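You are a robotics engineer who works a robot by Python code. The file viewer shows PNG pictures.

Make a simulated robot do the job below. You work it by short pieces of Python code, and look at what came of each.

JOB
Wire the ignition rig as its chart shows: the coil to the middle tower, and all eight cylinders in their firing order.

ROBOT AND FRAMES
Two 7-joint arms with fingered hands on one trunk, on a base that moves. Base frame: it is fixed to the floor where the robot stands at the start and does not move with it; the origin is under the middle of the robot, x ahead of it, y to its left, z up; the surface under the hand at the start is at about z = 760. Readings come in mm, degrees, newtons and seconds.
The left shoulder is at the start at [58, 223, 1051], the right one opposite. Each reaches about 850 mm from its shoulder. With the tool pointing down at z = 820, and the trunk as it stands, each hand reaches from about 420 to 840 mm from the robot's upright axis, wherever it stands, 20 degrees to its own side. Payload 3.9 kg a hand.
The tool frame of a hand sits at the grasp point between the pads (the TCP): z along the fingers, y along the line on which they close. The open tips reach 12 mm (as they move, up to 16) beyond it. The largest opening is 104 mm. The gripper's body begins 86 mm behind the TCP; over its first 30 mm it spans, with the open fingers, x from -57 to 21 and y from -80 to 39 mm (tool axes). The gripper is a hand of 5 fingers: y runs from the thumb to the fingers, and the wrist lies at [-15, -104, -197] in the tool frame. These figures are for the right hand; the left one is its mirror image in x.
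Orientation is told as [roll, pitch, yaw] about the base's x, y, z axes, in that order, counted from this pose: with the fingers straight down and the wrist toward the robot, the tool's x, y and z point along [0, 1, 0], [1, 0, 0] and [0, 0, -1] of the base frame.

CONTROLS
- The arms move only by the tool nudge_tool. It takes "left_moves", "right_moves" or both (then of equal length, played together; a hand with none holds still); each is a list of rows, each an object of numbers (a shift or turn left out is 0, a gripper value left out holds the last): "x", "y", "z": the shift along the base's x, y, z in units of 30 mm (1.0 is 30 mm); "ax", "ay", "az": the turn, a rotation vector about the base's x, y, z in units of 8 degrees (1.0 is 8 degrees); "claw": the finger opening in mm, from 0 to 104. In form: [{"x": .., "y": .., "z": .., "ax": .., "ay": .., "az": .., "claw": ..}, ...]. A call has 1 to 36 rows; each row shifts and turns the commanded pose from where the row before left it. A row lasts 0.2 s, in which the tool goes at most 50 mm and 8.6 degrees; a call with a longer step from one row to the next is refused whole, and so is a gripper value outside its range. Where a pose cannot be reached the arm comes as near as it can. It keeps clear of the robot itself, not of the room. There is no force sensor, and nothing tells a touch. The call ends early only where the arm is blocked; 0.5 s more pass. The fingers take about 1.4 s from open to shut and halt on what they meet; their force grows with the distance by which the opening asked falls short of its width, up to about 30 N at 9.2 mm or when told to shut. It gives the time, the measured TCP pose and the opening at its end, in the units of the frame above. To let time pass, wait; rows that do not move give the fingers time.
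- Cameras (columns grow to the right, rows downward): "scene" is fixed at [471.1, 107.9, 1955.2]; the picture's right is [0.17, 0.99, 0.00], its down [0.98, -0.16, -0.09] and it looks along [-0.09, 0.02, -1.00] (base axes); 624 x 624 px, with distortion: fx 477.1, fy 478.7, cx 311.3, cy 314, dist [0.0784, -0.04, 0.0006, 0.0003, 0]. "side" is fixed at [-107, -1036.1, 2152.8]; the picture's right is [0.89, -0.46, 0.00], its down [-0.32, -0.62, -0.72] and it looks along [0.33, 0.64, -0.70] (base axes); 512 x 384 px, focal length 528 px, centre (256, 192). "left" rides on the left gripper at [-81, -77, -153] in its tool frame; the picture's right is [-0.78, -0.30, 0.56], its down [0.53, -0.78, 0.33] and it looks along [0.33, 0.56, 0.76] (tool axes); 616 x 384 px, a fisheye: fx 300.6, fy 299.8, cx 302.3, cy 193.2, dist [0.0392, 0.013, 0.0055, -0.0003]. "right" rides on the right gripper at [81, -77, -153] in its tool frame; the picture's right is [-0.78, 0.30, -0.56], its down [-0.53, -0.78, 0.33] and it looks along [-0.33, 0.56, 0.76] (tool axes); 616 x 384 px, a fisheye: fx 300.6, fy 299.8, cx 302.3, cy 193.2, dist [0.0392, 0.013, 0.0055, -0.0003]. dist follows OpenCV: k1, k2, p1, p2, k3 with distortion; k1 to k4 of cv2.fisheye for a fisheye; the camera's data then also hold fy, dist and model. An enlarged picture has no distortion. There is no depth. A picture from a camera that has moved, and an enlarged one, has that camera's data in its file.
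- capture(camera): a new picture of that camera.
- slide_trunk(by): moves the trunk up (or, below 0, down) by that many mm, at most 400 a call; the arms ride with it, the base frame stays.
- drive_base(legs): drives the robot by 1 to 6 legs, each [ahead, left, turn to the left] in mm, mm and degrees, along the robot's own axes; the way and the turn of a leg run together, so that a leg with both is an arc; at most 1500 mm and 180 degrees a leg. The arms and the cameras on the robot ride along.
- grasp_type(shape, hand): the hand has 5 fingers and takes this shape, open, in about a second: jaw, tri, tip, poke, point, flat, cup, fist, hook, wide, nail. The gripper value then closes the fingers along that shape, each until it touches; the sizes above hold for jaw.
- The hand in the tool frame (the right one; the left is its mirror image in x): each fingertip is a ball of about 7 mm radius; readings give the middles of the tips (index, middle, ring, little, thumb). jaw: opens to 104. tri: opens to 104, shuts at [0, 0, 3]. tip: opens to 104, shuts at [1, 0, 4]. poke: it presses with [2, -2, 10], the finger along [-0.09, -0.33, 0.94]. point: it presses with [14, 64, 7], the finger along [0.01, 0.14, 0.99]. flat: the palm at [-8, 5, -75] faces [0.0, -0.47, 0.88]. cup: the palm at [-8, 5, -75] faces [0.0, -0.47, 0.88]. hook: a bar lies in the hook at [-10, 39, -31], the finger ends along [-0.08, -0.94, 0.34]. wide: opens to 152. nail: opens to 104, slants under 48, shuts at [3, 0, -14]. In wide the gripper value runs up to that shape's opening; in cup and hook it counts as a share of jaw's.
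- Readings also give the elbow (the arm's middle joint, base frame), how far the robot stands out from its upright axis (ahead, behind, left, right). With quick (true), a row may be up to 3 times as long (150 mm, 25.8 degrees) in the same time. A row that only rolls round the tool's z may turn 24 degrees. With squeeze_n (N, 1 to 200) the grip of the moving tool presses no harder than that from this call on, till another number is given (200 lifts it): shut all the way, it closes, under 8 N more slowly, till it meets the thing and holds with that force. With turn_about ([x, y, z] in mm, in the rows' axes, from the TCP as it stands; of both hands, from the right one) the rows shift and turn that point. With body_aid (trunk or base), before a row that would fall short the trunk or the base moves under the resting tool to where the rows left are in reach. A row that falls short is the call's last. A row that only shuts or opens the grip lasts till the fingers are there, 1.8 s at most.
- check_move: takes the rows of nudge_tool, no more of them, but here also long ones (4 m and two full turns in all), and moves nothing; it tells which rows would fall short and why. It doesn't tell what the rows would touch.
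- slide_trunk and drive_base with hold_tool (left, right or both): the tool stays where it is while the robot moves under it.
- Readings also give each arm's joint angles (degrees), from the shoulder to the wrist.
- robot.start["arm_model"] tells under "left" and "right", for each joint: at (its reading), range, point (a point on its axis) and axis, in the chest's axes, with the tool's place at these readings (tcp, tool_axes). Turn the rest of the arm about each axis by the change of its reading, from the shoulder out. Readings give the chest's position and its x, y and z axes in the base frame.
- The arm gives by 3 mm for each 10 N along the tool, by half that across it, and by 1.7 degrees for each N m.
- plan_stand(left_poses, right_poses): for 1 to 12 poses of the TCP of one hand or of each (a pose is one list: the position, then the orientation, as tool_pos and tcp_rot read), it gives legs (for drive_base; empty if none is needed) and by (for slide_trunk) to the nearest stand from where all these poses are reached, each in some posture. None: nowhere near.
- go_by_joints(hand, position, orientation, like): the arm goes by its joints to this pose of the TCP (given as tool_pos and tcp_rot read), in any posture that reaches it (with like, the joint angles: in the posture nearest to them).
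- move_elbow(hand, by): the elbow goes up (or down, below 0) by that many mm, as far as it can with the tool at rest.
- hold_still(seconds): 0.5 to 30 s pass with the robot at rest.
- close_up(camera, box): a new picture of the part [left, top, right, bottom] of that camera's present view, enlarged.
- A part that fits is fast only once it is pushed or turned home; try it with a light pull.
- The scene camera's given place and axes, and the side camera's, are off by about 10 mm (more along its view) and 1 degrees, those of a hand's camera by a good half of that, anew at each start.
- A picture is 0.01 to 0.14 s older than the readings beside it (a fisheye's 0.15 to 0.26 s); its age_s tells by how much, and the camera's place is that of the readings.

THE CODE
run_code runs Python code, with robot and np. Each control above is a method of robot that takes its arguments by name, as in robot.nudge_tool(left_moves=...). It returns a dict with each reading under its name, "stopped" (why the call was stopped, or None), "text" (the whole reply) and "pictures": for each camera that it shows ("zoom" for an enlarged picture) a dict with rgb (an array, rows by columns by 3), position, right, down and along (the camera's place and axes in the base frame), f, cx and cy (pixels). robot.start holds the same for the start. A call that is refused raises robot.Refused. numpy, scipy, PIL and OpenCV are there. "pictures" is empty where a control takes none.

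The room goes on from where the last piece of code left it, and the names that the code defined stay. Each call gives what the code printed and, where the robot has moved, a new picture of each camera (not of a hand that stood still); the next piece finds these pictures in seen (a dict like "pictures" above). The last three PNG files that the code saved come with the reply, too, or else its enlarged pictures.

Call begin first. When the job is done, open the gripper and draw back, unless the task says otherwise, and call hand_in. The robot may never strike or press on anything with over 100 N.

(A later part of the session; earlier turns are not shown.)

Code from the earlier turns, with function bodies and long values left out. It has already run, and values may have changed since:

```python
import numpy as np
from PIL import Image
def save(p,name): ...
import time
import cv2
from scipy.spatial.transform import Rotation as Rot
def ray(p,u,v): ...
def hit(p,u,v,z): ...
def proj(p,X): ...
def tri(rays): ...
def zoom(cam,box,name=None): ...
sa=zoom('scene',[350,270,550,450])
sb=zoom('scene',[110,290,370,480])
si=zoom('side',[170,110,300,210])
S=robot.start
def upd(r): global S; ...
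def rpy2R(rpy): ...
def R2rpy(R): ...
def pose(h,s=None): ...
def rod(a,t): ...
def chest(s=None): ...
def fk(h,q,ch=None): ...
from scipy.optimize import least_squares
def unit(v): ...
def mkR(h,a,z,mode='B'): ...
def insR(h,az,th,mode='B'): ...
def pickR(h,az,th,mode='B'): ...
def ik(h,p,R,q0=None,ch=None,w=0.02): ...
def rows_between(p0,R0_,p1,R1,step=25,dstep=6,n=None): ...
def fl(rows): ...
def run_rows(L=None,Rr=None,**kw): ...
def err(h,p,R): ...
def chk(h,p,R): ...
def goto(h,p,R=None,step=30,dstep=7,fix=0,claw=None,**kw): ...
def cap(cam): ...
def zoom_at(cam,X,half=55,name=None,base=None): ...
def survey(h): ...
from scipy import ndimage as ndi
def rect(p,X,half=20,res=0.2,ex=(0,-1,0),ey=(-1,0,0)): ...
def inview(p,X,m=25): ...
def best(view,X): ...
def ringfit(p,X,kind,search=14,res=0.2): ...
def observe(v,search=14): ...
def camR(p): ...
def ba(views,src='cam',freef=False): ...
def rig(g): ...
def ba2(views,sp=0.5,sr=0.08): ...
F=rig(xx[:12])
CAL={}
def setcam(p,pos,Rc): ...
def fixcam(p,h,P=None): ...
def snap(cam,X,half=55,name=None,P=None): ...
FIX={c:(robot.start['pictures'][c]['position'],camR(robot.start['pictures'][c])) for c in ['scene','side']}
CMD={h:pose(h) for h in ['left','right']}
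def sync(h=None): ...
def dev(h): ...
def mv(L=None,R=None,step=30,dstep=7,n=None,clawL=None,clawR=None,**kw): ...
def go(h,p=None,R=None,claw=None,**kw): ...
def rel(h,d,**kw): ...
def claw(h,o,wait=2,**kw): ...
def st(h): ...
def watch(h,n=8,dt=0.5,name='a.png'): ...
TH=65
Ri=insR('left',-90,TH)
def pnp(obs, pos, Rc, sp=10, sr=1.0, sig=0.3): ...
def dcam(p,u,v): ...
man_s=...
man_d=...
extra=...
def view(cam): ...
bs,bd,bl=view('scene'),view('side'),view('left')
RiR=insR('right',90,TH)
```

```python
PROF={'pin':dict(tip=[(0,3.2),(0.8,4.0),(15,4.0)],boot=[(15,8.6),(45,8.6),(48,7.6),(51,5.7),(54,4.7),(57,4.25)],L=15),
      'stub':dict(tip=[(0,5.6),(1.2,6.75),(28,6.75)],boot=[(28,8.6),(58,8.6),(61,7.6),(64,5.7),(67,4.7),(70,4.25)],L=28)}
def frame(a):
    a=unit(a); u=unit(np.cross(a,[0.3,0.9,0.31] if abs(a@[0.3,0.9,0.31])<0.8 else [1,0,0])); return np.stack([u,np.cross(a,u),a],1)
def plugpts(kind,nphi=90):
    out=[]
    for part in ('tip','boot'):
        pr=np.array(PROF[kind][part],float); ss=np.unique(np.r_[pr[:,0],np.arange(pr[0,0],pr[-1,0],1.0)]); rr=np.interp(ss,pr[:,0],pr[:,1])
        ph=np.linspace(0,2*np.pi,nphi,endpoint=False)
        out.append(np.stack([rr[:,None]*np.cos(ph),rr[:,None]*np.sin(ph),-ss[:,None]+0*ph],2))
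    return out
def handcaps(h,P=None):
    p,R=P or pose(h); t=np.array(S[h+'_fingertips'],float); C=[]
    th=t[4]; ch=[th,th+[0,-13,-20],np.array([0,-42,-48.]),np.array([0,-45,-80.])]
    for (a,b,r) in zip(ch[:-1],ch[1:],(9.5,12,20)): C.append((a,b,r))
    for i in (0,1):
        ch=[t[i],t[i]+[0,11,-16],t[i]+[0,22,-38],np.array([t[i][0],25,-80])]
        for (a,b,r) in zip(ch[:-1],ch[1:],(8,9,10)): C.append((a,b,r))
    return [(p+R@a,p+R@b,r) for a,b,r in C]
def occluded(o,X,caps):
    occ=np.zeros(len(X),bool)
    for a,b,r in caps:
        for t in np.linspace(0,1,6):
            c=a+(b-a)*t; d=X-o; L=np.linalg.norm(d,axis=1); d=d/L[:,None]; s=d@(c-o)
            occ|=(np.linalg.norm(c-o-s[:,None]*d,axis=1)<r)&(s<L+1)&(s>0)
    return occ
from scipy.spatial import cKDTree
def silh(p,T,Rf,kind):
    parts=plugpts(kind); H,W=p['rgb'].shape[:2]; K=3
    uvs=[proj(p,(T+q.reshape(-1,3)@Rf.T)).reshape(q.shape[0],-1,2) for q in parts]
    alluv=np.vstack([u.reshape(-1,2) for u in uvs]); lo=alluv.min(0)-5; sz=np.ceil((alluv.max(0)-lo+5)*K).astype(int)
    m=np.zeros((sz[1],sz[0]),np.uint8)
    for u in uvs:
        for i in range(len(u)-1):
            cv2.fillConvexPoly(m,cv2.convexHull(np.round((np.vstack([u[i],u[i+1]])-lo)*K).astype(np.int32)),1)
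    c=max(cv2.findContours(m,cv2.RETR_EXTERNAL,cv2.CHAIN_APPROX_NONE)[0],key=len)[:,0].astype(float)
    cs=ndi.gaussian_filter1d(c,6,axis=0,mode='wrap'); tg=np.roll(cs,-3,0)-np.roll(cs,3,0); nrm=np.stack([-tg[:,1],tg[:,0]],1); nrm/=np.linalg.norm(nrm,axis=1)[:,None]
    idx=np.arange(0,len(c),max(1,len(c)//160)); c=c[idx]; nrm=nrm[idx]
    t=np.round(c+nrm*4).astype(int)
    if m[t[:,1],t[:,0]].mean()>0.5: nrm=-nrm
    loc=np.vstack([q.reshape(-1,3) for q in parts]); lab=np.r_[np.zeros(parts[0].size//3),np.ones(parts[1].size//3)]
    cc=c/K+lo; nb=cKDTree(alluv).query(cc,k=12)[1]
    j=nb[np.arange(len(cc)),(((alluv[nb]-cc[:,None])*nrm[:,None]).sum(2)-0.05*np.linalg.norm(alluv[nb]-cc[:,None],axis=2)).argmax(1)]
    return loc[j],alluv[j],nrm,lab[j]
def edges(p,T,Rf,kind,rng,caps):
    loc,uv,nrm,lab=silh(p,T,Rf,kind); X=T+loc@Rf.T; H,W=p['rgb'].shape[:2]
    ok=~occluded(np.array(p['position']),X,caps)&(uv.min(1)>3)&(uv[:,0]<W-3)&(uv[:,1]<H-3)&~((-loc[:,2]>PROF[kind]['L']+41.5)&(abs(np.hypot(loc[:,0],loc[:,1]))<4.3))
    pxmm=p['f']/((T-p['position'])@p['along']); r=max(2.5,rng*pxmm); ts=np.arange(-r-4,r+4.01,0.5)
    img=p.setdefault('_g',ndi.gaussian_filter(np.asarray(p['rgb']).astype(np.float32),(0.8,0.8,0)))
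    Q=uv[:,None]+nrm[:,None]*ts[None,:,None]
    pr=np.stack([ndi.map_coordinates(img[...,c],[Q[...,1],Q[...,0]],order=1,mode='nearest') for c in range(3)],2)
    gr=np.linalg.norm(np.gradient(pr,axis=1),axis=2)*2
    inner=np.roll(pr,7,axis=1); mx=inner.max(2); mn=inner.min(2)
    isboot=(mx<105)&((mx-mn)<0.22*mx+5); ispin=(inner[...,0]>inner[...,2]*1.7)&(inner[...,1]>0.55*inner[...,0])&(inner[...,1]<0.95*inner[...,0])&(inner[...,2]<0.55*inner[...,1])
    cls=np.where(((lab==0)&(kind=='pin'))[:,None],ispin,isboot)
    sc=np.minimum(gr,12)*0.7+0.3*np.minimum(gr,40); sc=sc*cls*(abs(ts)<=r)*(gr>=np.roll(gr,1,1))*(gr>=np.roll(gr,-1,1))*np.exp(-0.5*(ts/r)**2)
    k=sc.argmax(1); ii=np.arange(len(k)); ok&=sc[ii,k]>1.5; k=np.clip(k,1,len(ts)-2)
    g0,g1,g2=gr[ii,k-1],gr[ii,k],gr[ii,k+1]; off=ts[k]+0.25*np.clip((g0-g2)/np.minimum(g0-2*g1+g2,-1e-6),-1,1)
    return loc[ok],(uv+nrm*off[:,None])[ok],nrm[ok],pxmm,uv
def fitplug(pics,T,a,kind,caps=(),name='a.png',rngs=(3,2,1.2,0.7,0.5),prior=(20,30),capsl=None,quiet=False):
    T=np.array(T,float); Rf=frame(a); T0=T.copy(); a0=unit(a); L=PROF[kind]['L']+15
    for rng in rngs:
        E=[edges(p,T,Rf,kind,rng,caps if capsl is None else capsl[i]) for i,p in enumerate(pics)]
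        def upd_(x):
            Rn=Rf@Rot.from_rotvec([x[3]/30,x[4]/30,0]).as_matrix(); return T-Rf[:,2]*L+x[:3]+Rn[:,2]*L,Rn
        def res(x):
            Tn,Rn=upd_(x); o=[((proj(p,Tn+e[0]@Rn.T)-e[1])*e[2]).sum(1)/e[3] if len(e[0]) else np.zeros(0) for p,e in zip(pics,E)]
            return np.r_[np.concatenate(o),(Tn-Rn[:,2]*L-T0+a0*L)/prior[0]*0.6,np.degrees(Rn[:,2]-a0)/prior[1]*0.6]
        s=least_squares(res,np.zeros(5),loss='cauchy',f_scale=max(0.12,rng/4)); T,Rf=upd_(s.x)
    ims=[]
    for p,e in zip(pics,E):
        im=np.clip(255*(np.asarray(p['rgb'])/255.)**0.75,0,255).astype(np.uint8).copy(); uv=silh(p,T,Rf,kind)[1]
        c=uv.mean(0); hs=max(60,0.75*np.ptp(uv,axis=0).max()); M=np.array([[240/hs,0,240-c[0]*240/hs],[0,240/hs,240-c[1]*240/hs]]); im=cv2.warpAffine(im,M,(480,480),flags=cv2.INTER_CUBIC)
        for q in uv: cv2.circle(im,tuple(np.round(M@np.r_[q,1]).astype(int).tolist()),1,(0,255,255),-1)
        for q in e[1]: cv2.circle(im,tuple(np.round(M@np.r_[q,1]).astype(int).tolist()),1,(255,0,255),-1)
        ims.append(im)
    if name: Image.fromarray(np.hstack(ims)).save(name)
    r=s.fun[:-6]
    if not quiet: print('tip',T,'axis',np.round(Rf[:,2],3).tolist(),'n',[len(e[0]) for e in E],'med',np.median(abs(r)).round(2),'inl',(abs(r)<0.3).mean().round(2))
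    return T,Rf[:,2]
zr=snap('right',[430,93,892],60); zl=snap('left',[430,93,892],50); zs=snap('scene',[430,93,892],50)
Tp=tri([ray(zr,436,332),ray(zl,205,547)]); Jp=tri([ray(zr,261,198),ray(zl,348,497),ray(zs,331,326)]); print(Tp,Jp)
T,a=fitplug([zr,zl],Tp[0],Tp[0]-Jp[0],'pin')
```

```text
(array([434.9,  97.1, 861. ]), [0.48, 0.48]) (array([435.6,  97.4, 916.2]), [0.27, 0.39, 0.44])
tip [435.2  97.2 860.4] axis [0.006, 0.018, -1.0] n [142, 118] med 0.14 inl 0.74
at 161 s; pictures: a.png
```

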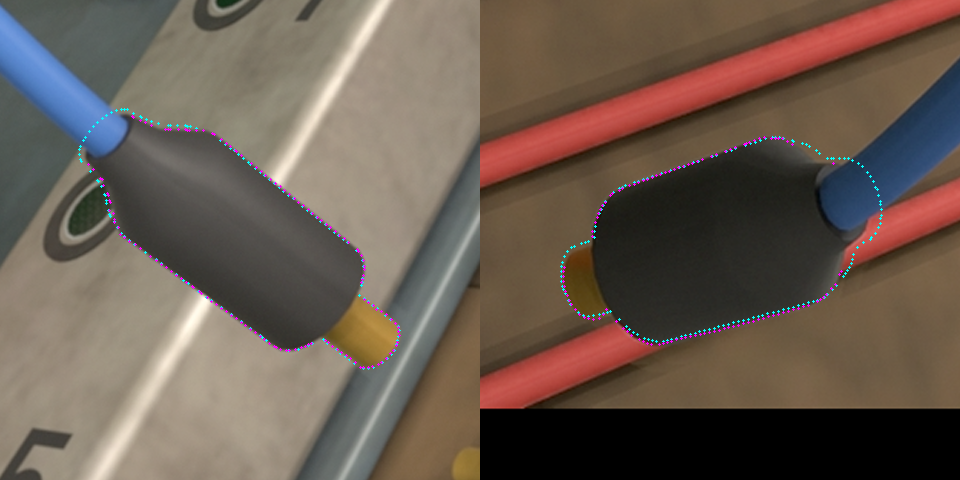

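```python
for k in PROF:
    L=PROF[k]['L']; PROF[k]['boot']=[(L,8.6),(L+30,8.6),(L+32.5,7.6),(L+35.5,5.7),(L+38,4.7),(L+41,4.2)]
gp=T-a*33; p=gp-RiR@np.array([0,0,3.0])
go('right',p+[0,-35,0],RiR,step=20,claw=32); st('right')
zr=snap('right',gp,55); zl=snap('left',gp,50)
T,a=fitplug([zr,zl],T,a,'pin',caps=handcaps('right')); gp=T-a*33; p=gp-RiR@np.array([0,0,3.0])
go('right',p,RiR,step=8); st('right')
zr=snap('right',gp,50,'b.png')
claw('right',0,squeeze_n=15); st('right')
upd(robot.hold_still(seconds=1))
zr=snap('right',gp,50); zl=snap('left',gp,50)
T,a=fitplug([zr,zl],T,a,'pin',caps=handcaps('right'),name='c.png')
```

```text
right cmd [435.   58.9 894.7] [65.  0.  0.] dev [0.9 0.2 0.5] [-0.3 -0.4 -0. ] open 33.2 tips [8.8, 22.7, 3.9] [0.5, -23.8, 3.2] q [32, 32, -56, 115, -157, 34, -86] elb [174, -384, 913]
tip [434.8  93.8 856.9] axis [-0.002, 0.004, -1.0] n [76, 133] med 0.07 inl 0.78
right cmd [434.8  90.9 891.2] [65.  0.  0.] dev [ 0.7  3.4 -1.1] [-0.3 -0.4 -0. ] open 33.2 tips [8.8, 22.7, 3.9] [0.5, -23.8, 3.2] q [30, 25, -54, 112, -159, 37, -89] elb [176, -344, 895]
right opening 11.4 [7.5, 10.7, 3.8] [-0.2, -15.3, 2.0]
right cmd [434.8  90.9 891.2] [65.  0.  0.] dev [ 0.5  3.2 -1. ] [-0.3 -0.4 -0. ] open 11.4 tips [7.5, 10.7, 3.8] [-0.2, -15.3, 2.0] q [30, 25, -54, 112, -159, 37, -89] elb [172, -346, 895]
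tip [433.7  94.5 854.9] axis [0.044, 0.019, -0.999] n [10, 64] med 0.23 inl 0.58
at 166 s; pictures: scene, right, side, a.png, b.png, c.png
```

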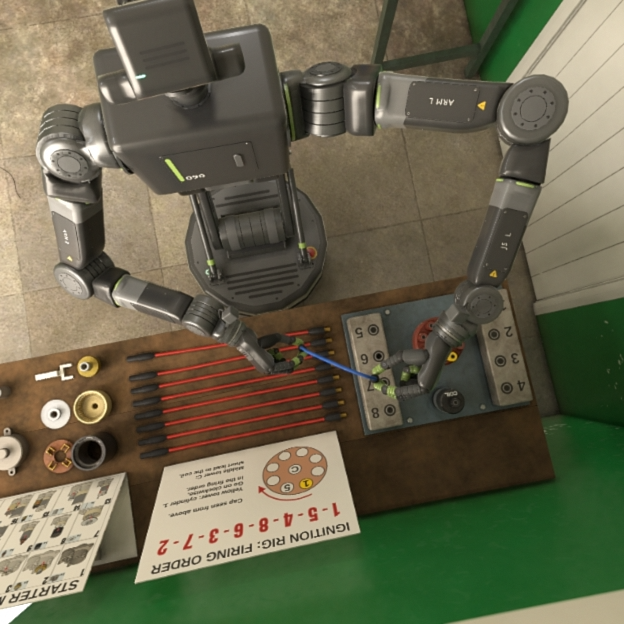

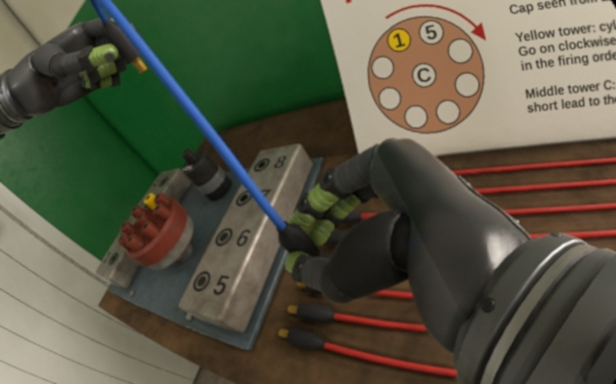

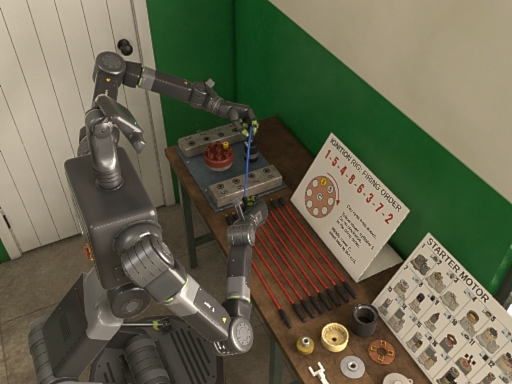

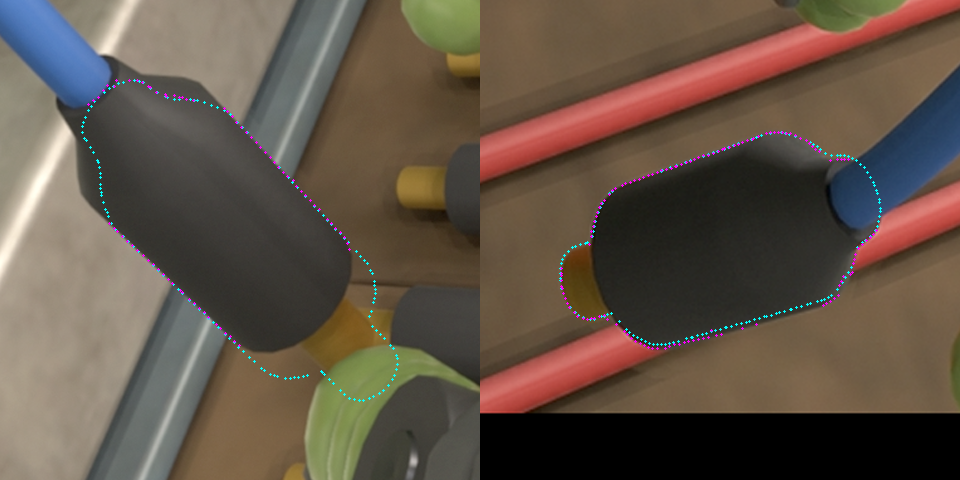

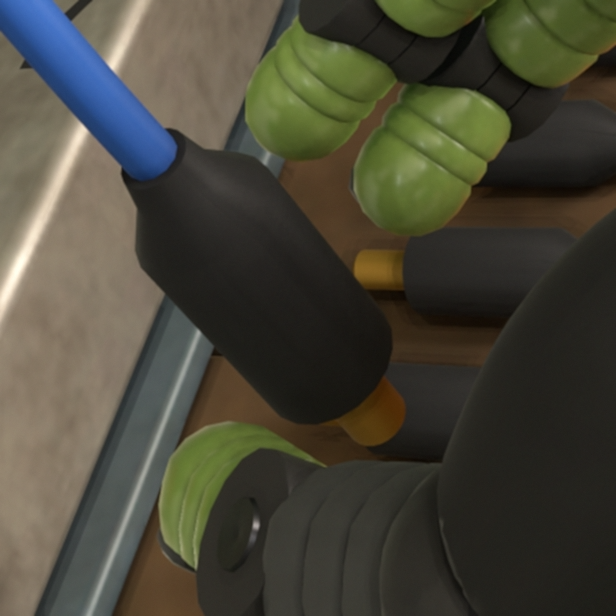

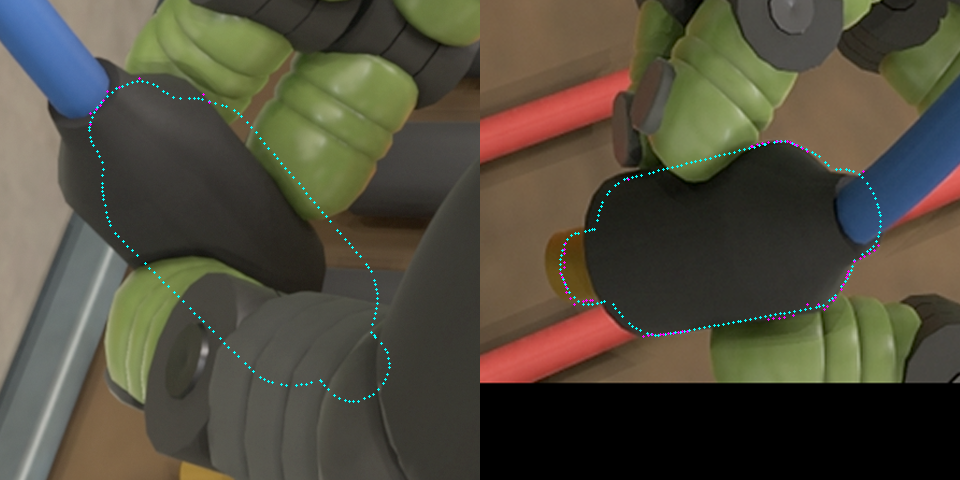

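```python
def handcaps(h,P=None):
    p,R=P or pose(h); t=np.array(S[h+'_fingertips'],float); C=[]
    th=t[4]; ch=[th,th+[0,-11,-19],np.array([0,-40,-48.]),np.array([0,-45,-80.])]
    for (a,b,r) in zip(ch[:-1],ch[1:],(8.3,10.5,18)): C.append((a,b,r))
    for i in (0,1):
        ch=[t[i],t[i]+[0,12,-14],t[i]+[0,24,-36],np.array([t[i][0],25,-80])]
        for (a,b,r) in zip(ch[:-1],ch[1:],(7.3,8.5,10)): C.append((a,b,r))
    return [(p+R@a,p+R@b,r) for a,b,r in C]
def occluded(o,X,caps):
    occ=np.zeros(len(X),bool); d=X-o; L=np.linalg.norm(d,axis=1); d=d/L[:,None]
    for a,b,r in caps:
        for t in np.linspace(0,1,6):
            c=a+(b-a)*t; s=d@(c-o); q=r*r-((c-o-s[:,None]*d)**2).sum(1)
            occ|=(q>0)&(s-np.sqrt(np.maximum(q,0))<L-0.5)&(s>0)
    return occ
def profiles(p,T,Rf,kind,rng,caps):
    loc,uv,nrm,lab=silh(p,T,Rf,kind); X=T+loc@Rf.T; H,W=p['rgb'].shape[:2]
    ok=~occluded(np.array(p['position']),X,caps)&(uv.min(1)>3)&(uv[:,0]<W-3)&(uv[:,1]<H-3)&~(-loc[:,2]>PROF[kind]['L']+40.5)
    loc,uv0,nrm,lab=loc[ok],uv[ok],nrm[ok],lab[ok]
    pxmm=float(np.linalg.norm(np.diff(proj(p,[T,T+unit(np.cross(T-p['position'],Rf[:,2]))]),axis=0))); r=max(2.5,rng*pxmm); ts=np.arange(-np.ceil(r)-4,np.ceil(r)+4.01,0.5)
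    if '_g' not in p: p['_g']=ndi.gaussian_filter(np.asarray(p['rgb']).astype(np.float32),(0.8,0.8,0))
    img=p['_g']; Q=uv0[:,None]+nrm[:,None]*ts[None,:,None]; tg=np.stack([-nrm[:,1],nrm[:,0]],1)
    pr=np.mean([np.stack([ndi.map_coordinates(img[...,c],[Q[...,1]+k*tg[:,1:2],Q[...,0]+k*tg[:,0:1]],order=1,mode='nearest') for c in range(3)],2) for k in (-2,0,2)],0)
    gr=np.linalg.norm(np.gradient(pr,axis=1),axis=2)*2 if len(loc) else np.zeros((0,len(ts)))
    inner=np.roll(pr,7,axis=1); mx=inner.max(2); mn=inner.min(2)
    isboot=(mx<110)&((mx-mn)<0.2*mx+5); ispin=(inner[...,0]>inner[...,2]*1.7)&(inner[...,1]>0.5*inner[...,0])&(inner[...,1]<0.95*inner[...,0])&(inner[...,2]<0.55*inner[...,1])
    cls=np.where(((lab==0)&(kind=='pin'))[:,None],ispin,isboot)
    sc=np.clip((gr-1.5)/8,0,1)*(1+np.minimum(gr,40)/100)*cls*(abs(ts)<=r)*(gr>=np.roll(gr,1,1))*(gr>=np.roll(gr,-1,1))
    return dict(loc=loc,uv=uv0,n=nrm,ts=ts,sc=sc,gr=gr,pxmm=pxmm,r=r)
RNG=np.random.default_rng(0)
def fitplug(pics,T,a,kind,caps=(),name='a.png',wide=5,wang=10,prior=(20,30),quiet=False):
    T=np.array(T,float); Rf=frame(a); T0=T.copy(); a0=unit(a); L=PROF[kind]['L']+15
    def upd_(x):
        Rn=Rf@Rot.from_rotvec([x[3]/30,x[4]/30,0]).as_matrix(); return T-Rf[:,2]*L+x[:3]+Rn[:,2]*L,Rn
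    for w,wa in ((wide,wang),(wide/2,wang/2),(wide/4,wang/4)):
        Ps=[profiles(p,T,Rf,kind,w*1.3+wa*0.4,caps) for p in pics]; Js=[]
        for p,P in zip(pics,Ps):
            J=[]
            for k in range(5):
                Tn,Rn=upd_(np.eye(5)[k]*0.5); J.append(((proj(p,Tn+P['loc']@Rn.T)-P['uv'])*P['n']).sum(1)*2 if len(P['loc']) else np.zeros(0))
            Js.append(np.array(J))
        sd=np.array([w,w,w,wa*.52,wa*.52])*0.55; X=RNG.normal(size=(4000,5))*sd; X[0]=0
        for sm in (1.0,0.7,0.5,0.35,0.25,0.2):
            sm=sm*max(0.5,w/5); tot=-0.5*((X/sd)**2).sum(1)*0.6
            for P,J in zip(Ps,Js):
                if not len(P['loc']): continue
                k=max(1.5,sm*P['pxmm']*2); ker=np.exp(-0.5*(np.arange(-int(3*k)-1,int(3*k)+2)/k)**2)
                Sx=np.zeros_like(P['sc'])
                for i,kv in enumerate(ker): Sx=np.maximum(Sx,kv*np.roll(P['sc'],i-len(ker)//2,1))
                idx=np.clip(np.round((X@J-P['ts'][0])*2).astype(int),0,len(P['ts'])-1); tot=tot+Sx[np.arange(len(P['loc']))[None],idx].sum(1)
            el=X[np.argsort(-tot)[:60]]; bestx=el[0]
            X=np.vstack([el,np.repeat(el,30,0)+RNG.normal(size=(1800,5))*sm*0.7])
        T,Rf=upd_(bestx)
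    for rng in (0.9,0.6,0.5):
        E=[]
        for p in pics:
            P=profiles(p,T,Rf,kind,rng,caps); sc=P['sc']*np.exp(-0.5*(P['ts']/P['r'])**2); k=np.clip(sc.argmax(1),1,len(P['ts'])-2); ii=np.arange(len(k)); ok=sc[ii,k]>0.15; gr=P['gr']
            g0,g1,g2=gr[ii,k-1],gr[ii,k],gr[ii,k+1]; off=P['ts'][k]+0.25*np.clip((g0-g2)/np.minimum(g0-2*g1+g2,-1e-6),-1,1)
            E.append((P['loc'][ok],(P['uv']+P['n']*off[:,None])[ok],P['n'][ok],P['pxmm'],len(k)))
        def res(x):
            Tn,Rn=upd_(x); o=[((proj(p,Tn+e[0]@Rn.T)-e[1])*e[2]).sum(1)/e[3] if len(e[0]) else np.zeros(0) for p,e in zip(pics,E)]
            return np.r_[np.concatenate(o),(Tn-Rn[:,2]*L-T0+a0*L)/prior[0]*0.6,np.degrees(Rn[:,2]-a0)/prior[1]*0.6]
        s=least_squares(res,np.zeros(5),loss='cauchy',f_scale=max(0.15,rng/4)); T,Rf=upd_(s.x)
    ims=[]
    for p,e in zip(pics,E):
        im=np.clip(255*(np.asarray(p['rgb'])/255.)**0.75,0,255).astype(np.uint8).copy(); uv=silh(p,T,Rf,kind)[1]; Z=200
        c=uv.mean(0); hs=max(40,0.75*np.ptp(uv,axis=0).max()); M=np.array([[Z/hs,0,Z-c[0]*Z/hs],[0,Z/hs,Z-c[1]*Z/hs]]); im=cv2.warpAffine(im,M,(2*Z,2*Z),flags=cv2.INTER_CUBIC)
        for q in uv: cv2.circle(im,tuple(np.round(M@np.r_[q,1]).astype(int).tolist()),1,(0,255,255),-1)
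        for q in e[1]: cv2.circle(im,tuple(np.round(M@np.r_[q,1]).astype(int).tolist()),1,(255,0,255),-1)
        ims.append(im)
    global LASTIM; LASTIM=np.hstack(ims)
    if name: Image.fromarray(LASTIM).save(name)
    r=s.fun[:-6]
    if not quiet: print('tip',T,'axis',np.round(Rf[:,2],3).tolist(),'n',[(len(e[0]),e[4]) for e in E],'med',np.median(abs(r)).round(2),'inl',(abs(r)<0.3).mean().round(2))
    return T,Rf[:,2]
t0=time.time()
T,a=fitplug([zr,zl],T,a,'pin',caps=handcaps('right'),name='a.png'); print(time.time()-t0)
def tohand(h,T,a,P=None):
    p,R=P or pose(h); return (T-p)@R,a@R
def toworld(h,g,P=None):
    p,R=P or pose(h); return p+R@g[0],R@g[1]
G={}; G['right']=tohand('right',T,a); print(G['right'][0],G['right'][1].round(3).tolist())
aL=np.array([np.sin(np.radians(TH)),0,np.cos(np.radians(TH))]); G['left']=(np.array([0,-1,3.7])+33*aL,aL)
TL,aL=toworld('left',G['left']); zr=snap('right',TL-aL*28,50); zl=snap('left',TL-aL*28,50); zd=snap('side',TL-aL*28,43)
TL,aL=fitplug([zl,zr,zd],TL,aL,'pin',caps=handcaps('left'),name='b.png'); G['left']=tohand('left',TL,aL); print(G['left'][0],G['left'][1].round(3).tolist())
```

```text
tip [434.8 100.1 859.1] axis [0.062, 0.076, -0.995] n [(86, 91), (104, 114)] med 0.17 inl 0.8
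0.5615460872650146
[-25.6  -0.7  18.6] [-0.867, 0.055, 0.494]
tip [ 521.9  224.8 1025.3] axis [0.069, 0.114, -0.991] n [(49, 76), (41, 142), (103, 145)] med 0.16 inl 0.74
[27.5  0.4 20.3] [0.948, 0.073, 0.309]
at 166 s; pictures: a.png, b.png
```

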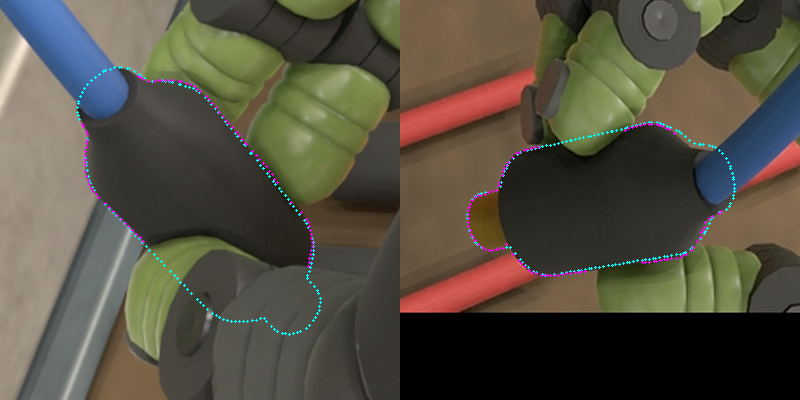

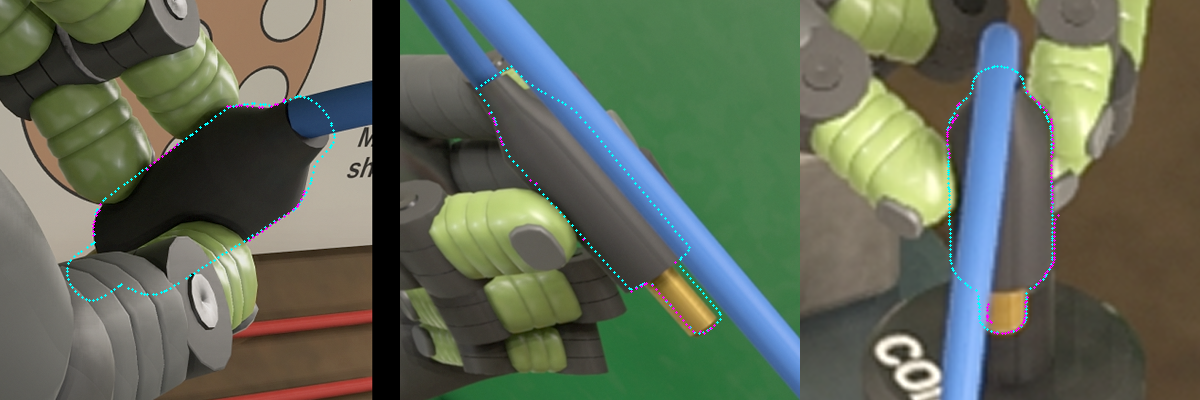

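```python
def ringobs(z,keys,search,strict=True):
    obs=[]
    for k in keys:
        if inview(z,F[k],30 if k[0]!='w' else 50)<0: continue
        o=ringfit(z,F[k],'w' if k[0]=='w' else 't',search)
        r0=14.0 if k[0]=='w' else 4.42
        if o and o['n']>=46 and o['sd']<0.2 and abs(o['r']-r0)<0.3 and np.linalg.norm(o['P']-F[k])<search+0.5: obs.append((F[k],dcam(z,*o['uv']),k))
    return obs
FILLED=set()
def locate(cam,search=4,quiet=False):
    b=view(cam); H,W=b['rgb'].shape[:2]; obs=[]; pos,Rc=np.array(b['position']),camR(b)
    for ks in (['C']+['t%d'%i for i in range(1,9)],['coil'],['w1','w2'],['w3','w4'],['w5','w6'],['w7','w8']):
        ks=[k for k in ks if k not in FILLED and inview(b,F[k],5)>0 and (F[k]-pos)@Rc[:,2]>50 and unit(pos-F[k])[2]>0.3]
        if not ks: continue
        uv=proj(b,[F[k] for k in ks]); half=max(50,np.ptp(uv,axis=0).max()/2+25)
        z=setcam(zoom_at(cam,np.mean([F[k] for k in ks],0),min(half,110),base=b),pos,Rc); obs+=ringobs(z,ks,search)
    if len(obs)==0:
        if not quiet: print(cam,'no rings')
        return pos,Rc
    sp,sr=(max(0.9,search/5),0.12) if cam in CAL else (0.3,0.03)
    p2,R2,x,e=pnp(obs,pos,Rc,sp,sr,0.12)
    if (e>0.5).any() and (e<=0.5).sum()>=2:
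        obs=[o for o,ee in zip(obs,e) if ee<=0.5]; p2,R2,x,e=pnp(obs,pos,Rc,sp,sr,0.12)
    if not quiet: print(cam,'rings',[o[2] for o in obs],'shift',np.round(x,2).tolist(),'max e',e.max().round(2))
    return p2,R2
def handpose_from_cam(h,cp):
    R=cp[1]@CAL[h][1].T; return cp[0]-R@CAL[h][0],R
def snapc(cam,X,cp,half=50,name=None):
    b=setcam(cap(cam),*cp); return setcam(zoom_at(cam,X,half,name,base=b),*cp)
mv(L=([500,220,1070],None),R=([430,50,1010],None),step=15)
r=upd(robot.drive_base(legs=[[0,300,0]])); print(r['text']); sync()
cl=locate('left',8); cr=locate('right',8)
```

```text
time: 172.0
left_tool_pos: [502.2, 517.4, 1070.3]
left_tcp_rot: [-65.6, 0.3, -0.3]
left_opening: 9.3
left_shape: tri
left_fingertips: [[-8.6, 11.0, 3.7], [7.6, 9.9, 3.0], [25.1, -3.8, -66.3], [36.7, -4.6, -70.1], [-1.2, -15.1, 3.2]]
left_joint angles: [136.3, 68.1, -147.7, 106.0, 6.6, 20.6, 161.2]
left_elbow: [137.1, 822.2, 1236.4]
right_tool_pos: [432.3, 351.3, 1009.9]
right_tcp_rot: [64.6, -0.4, -0.6]
right_opening: 10.9
right_shape: tri
right_fingertips: [[8.7, 11.2, 3.6], [-8.8, 10.2, 2.9], [-25.4, -3.7, -65.2], [-37.1, -6.2, -70.4], [1.5, -14.9, 2.7]]
right_joint angles: [41.6, 30.9, -47.9, 125.9, -146.3, 52.6, -84.5]
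right_elbow: [214.2, -82.3, 940.2]
trunk travel left (down, up): [-275.0, 116.0]
robot x, y, heading: [2.2, 297.3, -0.7]
stands out: [550.0, 381.0, 601.0, 453.0]
chest position: [-13.3, 303.0, 1159.8]
chest axes: [[0.9987, -0.0086, -0.051], [0.0085, 1.0, -0.002], [0.051, 0.0015, 0.9987]]
left rings ['C', 't2', 't3', 't4', 't5', 't6', 't7', 't8', 'w5', 'w6', 'w7'] shift [-0.66, -4.05, 0.19, 0.12, -0.16, 0.18] max e 0.07
right rings ['t3', 't6', 'w1', 'w2', 'w4'] shift [0.03, -2.84, 0.71, -0.1, -0.1, 0.02] max e 0.05
at 172 s; pictures: scene, right, left, side, 376_zoom.png, 377_zoom.png, 378_zoom.png
```

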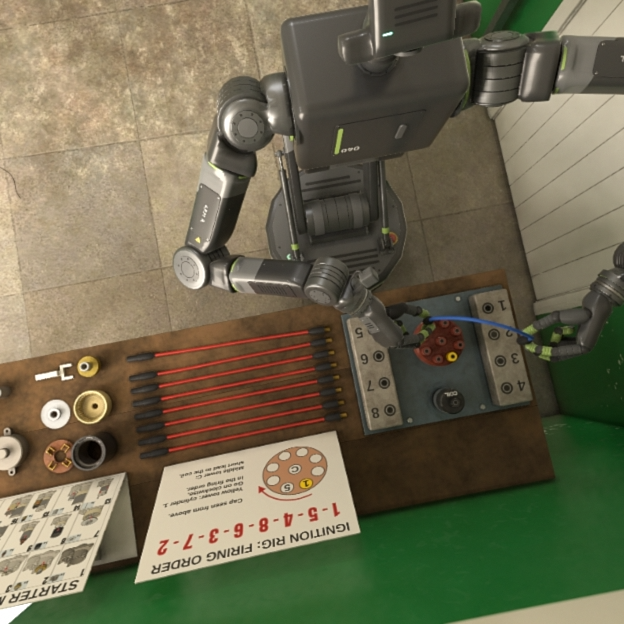

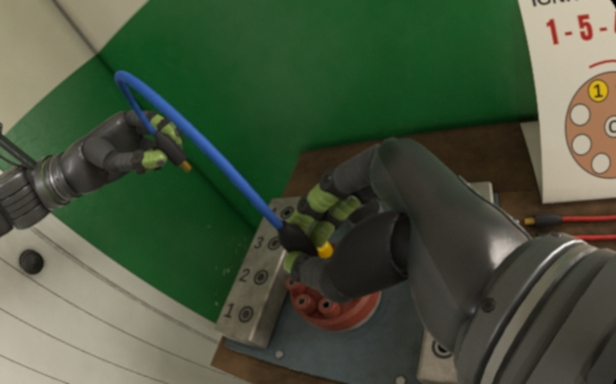

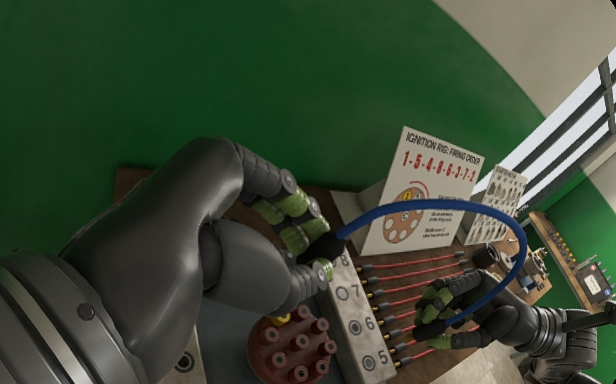

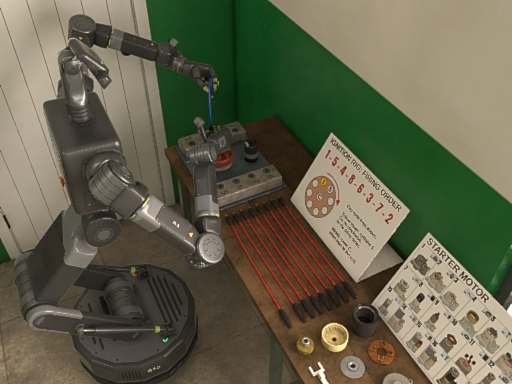

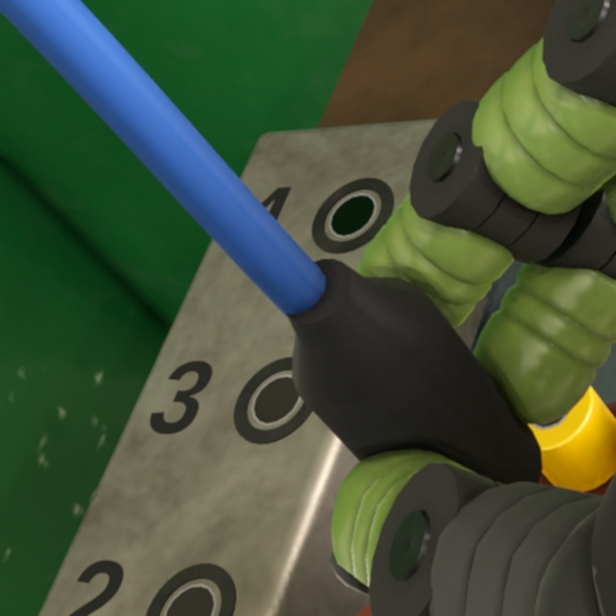

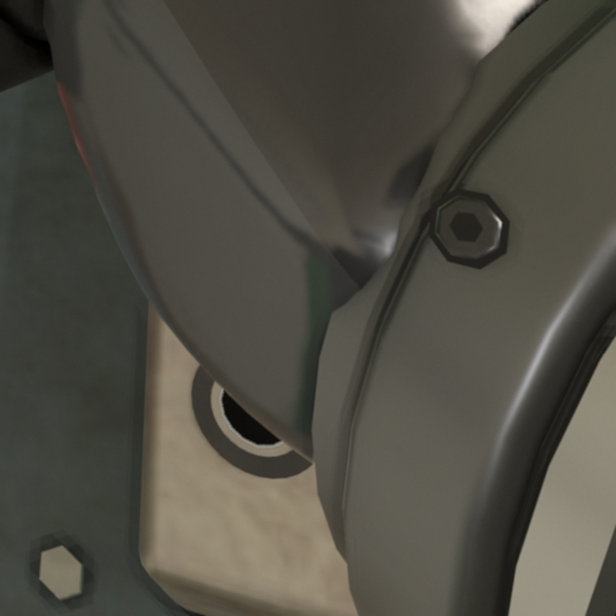

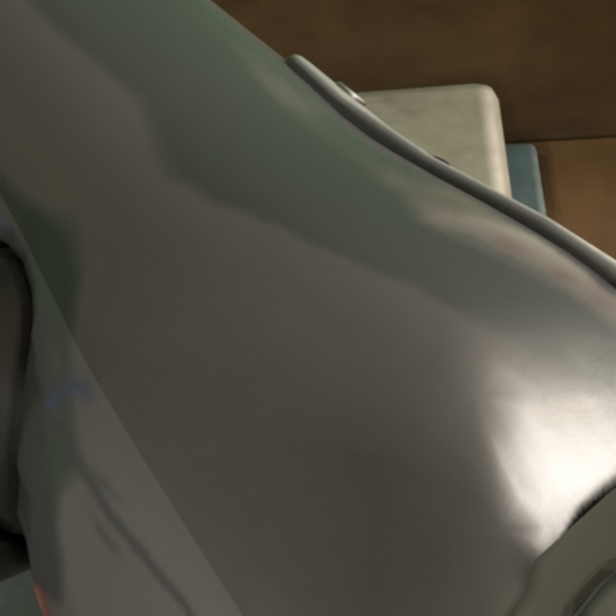

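```python
bd,br=view('side'),view('right'); print('knob',tri([ray(bd,125,46),ray(br,31,261)]))
OFF=np.array([-0.3,-3.4,0.4])
def pose(h,s=None):
    s=s or S
    return np.array(s[h+'_tool_pos'],float)+OFF,rpy2R(s[h+'_tcp_rot'])
sync()
def alignR(R,a_tool,target=(0,0,-1)):
    a=R@a_tool; t=unit(target); c=np.cross(a,t); s=np.linalg.norm(c)
    return R if s<1e-9 else Rot.from_rotvec(c/s*np.arctan2(s,a@t)).as_matrix()@R
def plugpose(h,tip,az,g=None):
    g=g or G[h]; R=alignR(insR(h,az,70),g[1]); return np.array(tip,float)-R@g[0],R
def measure(h,kind,cams=None,wide=3,wang=6,name='a.png',search=3):
    o='right' if h=='left' else 'left'; cams=cams or [h,o]
    cps={c:(locate(c,search) if c in CAL else FIX[c]) for c in cams}
    P=handpose_from_cam(h,cps[h]); T,a=toworld(h,G[h],P); c=T-a*(PROF[kind]['L']+12)
    pics=[snapc(k,c,cps[k],43 if k=='side' else 52) for k in cams]
    T,a=fitplug(pics,T,a,kind,caps=handcaps(h,P),name=name,wide=wide,wang=wang); G[h]=tohand(h,T,a,P)
    print('  in hand',G[h][0],np.round(G[h][1],3).tolist(),'hand-cmd',P[0]-CMD[h][0])
    global PICS; PICS=pics
    return T,a
r=upd(robot.move_elbow(hand='left',by=-150)); print(r['left_joint angles'],r['left_elbow'])
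pl=plugpose('left',F['C']+[0,0,60],-90)
mv(L=pl,R=([450,250,940],RiR),step=15); 
go('left',*plugpose('left',F['C']+[0,0,10],-90),step=12); st('left'); st('right')
upd(robot.hold_still(seconds=0.5))
T,a=measure('left','pin',['left','right','side']); print('err',T-F['C'])
save(PICS[1],'b.png')
```

```text
knob (array([ 329.4, 1057.5, 1017.8]), [0.73, 0.73])
[129.6, 71.0, -138.4, 106.0, -6.7, 20.5, 172.4] [134.1, 825.9, 1218.6]
left cmd [477.2 424.3 912.8] [-72.    4.2  -0.1] dev [-3.3 -1.2 -1.4] [-0.  -0.2 -0. ] open 9.9 tips [-8.4, 12.2, 3.6] [-0.6, -12.9, 1.8] q [62, 64, -88, 107, 11, 7, 138] elb [165, 809, 1077]
right cmd [450. 250. 940.] [65.  0.  0.] dev [-0.1 -3.3 -0.5] [ 0.1 -0.  -0.1] open 10.3 tips [8.7, 11.2, 3.6] [-0.3, -15.4, 3.1] q [35, 50, -50, 119, -129, 27, -99] elb [153, -166, 980]
left no rings
right no rings
tip [471.9 409.4 877.8] axis [-0.012, -0.021, -1.0] n [(59, 76), (146, 149), (124, 158)] med 0.19 inl 0.59
  in hand [28.   0.7 23.3] [0.943, 0.058, 0.328] hand-cmd [-3.7 -1.4 -1.2]
err [-3.3 -4.1  7.4]
at 178 s; pictures: scene, right, left, side, a.png, b.png
```

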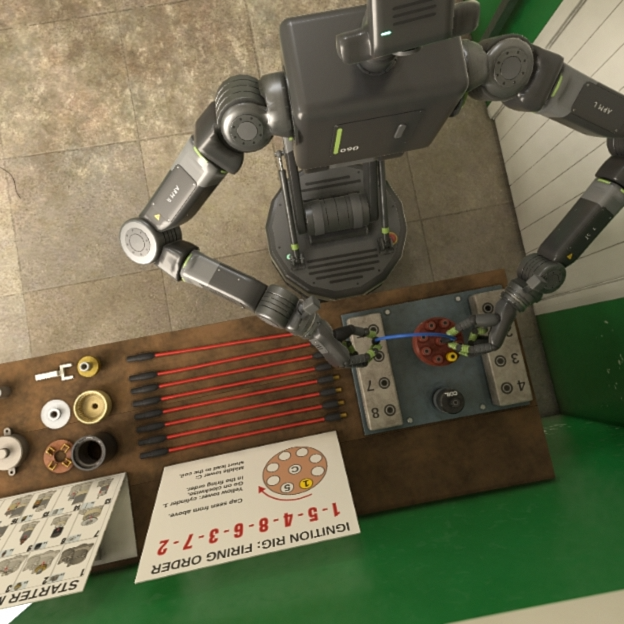

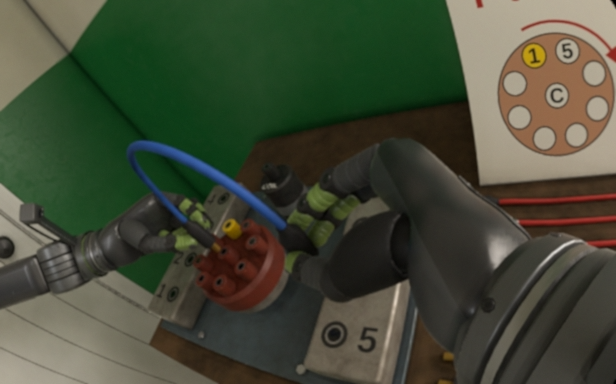

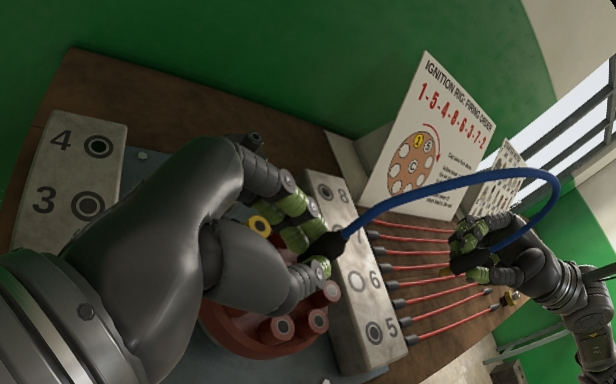

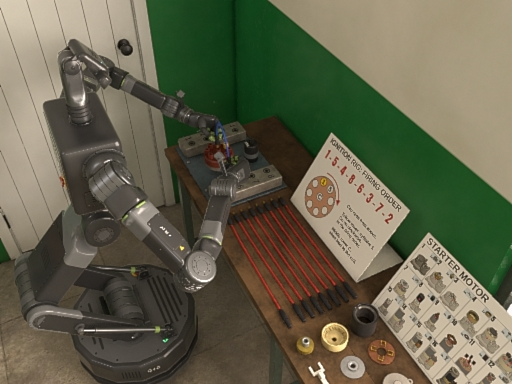

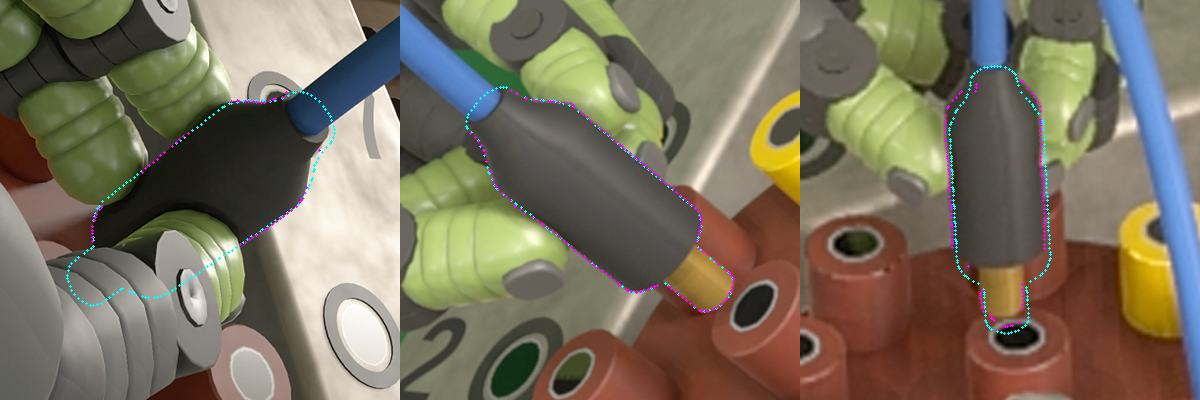

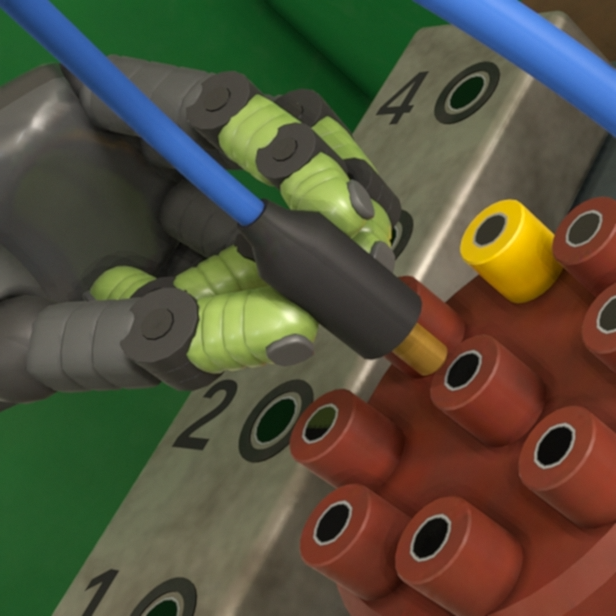

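```python
for h in CMD: CMD[h]=(CMD[h][0]-OFF,CMD[h][1])
OFF=np.zeros(3)
T,a=measure('left','pin',['left','right','side'],search=7); print('err',T-F['C']); st('left'); st('right')
```

```text
left rings ['t1', 't3', 't6', 't8', 'coil', 'w3', 'w4', 'w5', 'w6', 'w8'] shift [1.53, -0.51, -0.39, 0.09, -0.04, 0.05] max e 0.1
right rings ['C', 't1', 't3', 't4', 't5', 't6', 't7', 't8', 'w1', 'w2', 'w4', 'w5'] shift [0.8, -0.08, 1.61, -0.07, -0.08, 0.03] max e 0.05
tip [472.7 413.6 878.4] axis [-0.022, -0.04, -0.999] n [(72, 80), (137, 143), (140, 146)] med 0.1 inl 0.91
  in hand [27.2 -0.7 21.8] [0.937, 0.046, 0.347] hand-cmd [-1.8 -1.7 -1.6]
err [-2.4  0.1  8. ]
left cmd [477.5 427.7 912.4] [-72.    4.2  -0.1] dev [-3.7 -1.4 -1.2] [-0.  -0.2  0.1] open 9.9 tips [-8.4, 12.2, 3.6] [-0.6, -12.9, 1.8] q [62, 64, -88, 107, 11, 7, 138] elb [165, 809, 1077]
right cmd [450.3 253.4 939.6] [65.  0.  0.] dev [-0.2 -3.4 -0.5] [ 0.1 -0.  -0.1] open 10.3 tips [8.7, 11.2, 3.6] [-0.3, -15.4, 3.1] q [35, 50, -50, 119, -129, 27, -99] elb [153, -166, 980]
at 178 s; pictures: a.png
```

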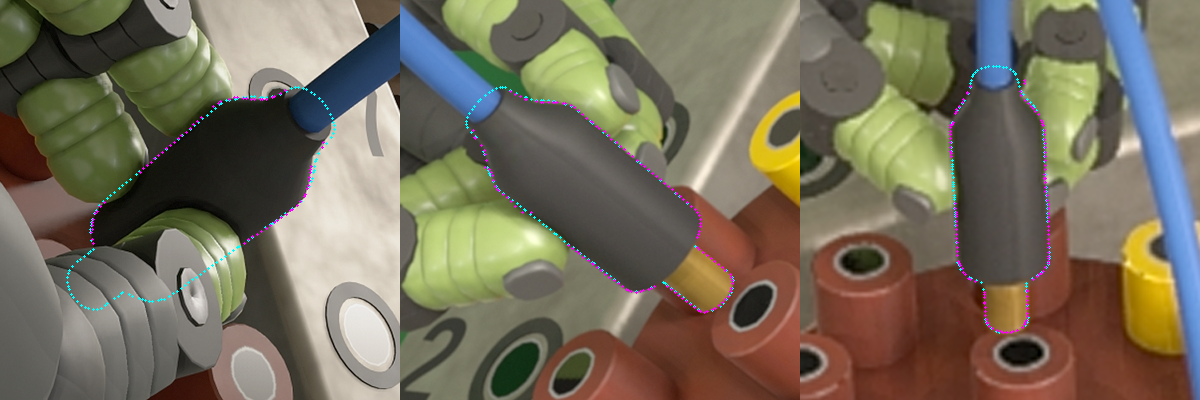

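```python
def correct(h,T,a,tip,rot=True,**kw):
    p,R=CMD[h]; Rd=alignR(np.eye(3),a) if rot else np.eye(3)
    return go(h,np.array(tip)+Rd@(p-T),Rd@R,**{'step':4,'dstep':2,**kw})
def servo(h,kind,k,dz=2.0,tol=0.35,it=4,cams=None,T=None,a=None):
    ims=[]
    for i in range(it+1):
        if T is None:
            upd(robot.hold_still(seconds=0.5)); T,a=measure(h,kind,cams,name=None,wide=2.5,wang=4); ims.append(LASTIM)
        e=T-F[k]; tilt=np.degrees(np.arccos(-a[2])); print('==> err',np.round(e,2).tolist(),'tilt',round(tilt,1))
        if (np.hypot(*e[:2])<tol and tilt<2.0 and abs(e[2]-dz)<1.5) or i==it: break
        correct(h,T,a,F[k]+[0,0,dz],rot=tilt>1.0); T=None
    if ims: Image.fromarray(np.vstack(ims[-2:])).save('a.png')
    return T,a
_loc=locate
def locate(cam,search=4,quiet=True): return _loc(cam,search,quiet)
T,a=servo('left','pin','C',cams=['left','right','side'],T=T,a=a); st('left'); save(PICS[1],'b.png')
```

```text
==> err [-2.43, 0.11, 7.96] tilt 2.6
tip [476.8 413.1 872.4] axis [-0.003, -0.001, -1.0] n [(75, 83), (137, 137), (134, 142)] med 0.12 inl 0.85
  in hand [27.2 -0.7 22.1] [0.935, 0.044, 0.353] hand-cmd [-0.1 -2.  -1.5]
==> err [1.66, -0.44, 2.03] tilt 0.2
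tip [475.1 414.2 872.3] axis [0.027, 0.018, -0.999] n [(57, 74), (129, 137), (134, 142)] med 0.09 inl 0.87
  in hand [27.3  0.  21.8] [0.94, 0.075, 0.334] hand-cmd [-0.9 -1.6 -1.5]
==> err [-0.11, 0.65, 1.91] tilt 1.9
tip [474.7 413.9 872.1] axis [-0.009, 0.006, -1.0] n [(59, 74), (124, 135), (133, 140)] med 0.1 inl 0.84
  in hand [27.2 -0.2 21.8] [0.943, 0.066, 0.327] hand-cmd [-1.2 -1.1 -1.9]
==> err [-0.5, 0.38, 1.71] tilt 0.6
tip [476.2 413.  872.2] axis [-0.006, 0.005, -1.0] n [(64, 76), (127, 136), (129, 141)] med 0.13 inl 0.84
  in hand [27.2 -0.2 21.9] [0.942, 0.069, 0.328] hand-cmd [-0.2 -1.5 -2.1]
==> err [1.07, -0.48, 1.75] tilt 0.4
left cmd [479.  426.2 907.1] [-70.7   4.5   0. ] dev [ 0.1 -1.4 -2.6] [0.2 0.  0.1] open 7.7 tips [-10.9, 10.0, 4.8] [0.0, -11.8, 2.6] q [64, 64, -91, 106, 10, 6, 139] elb [173, 805, 1081]
at 182 s; pictures: scene, left, side, a.png, b.png
```

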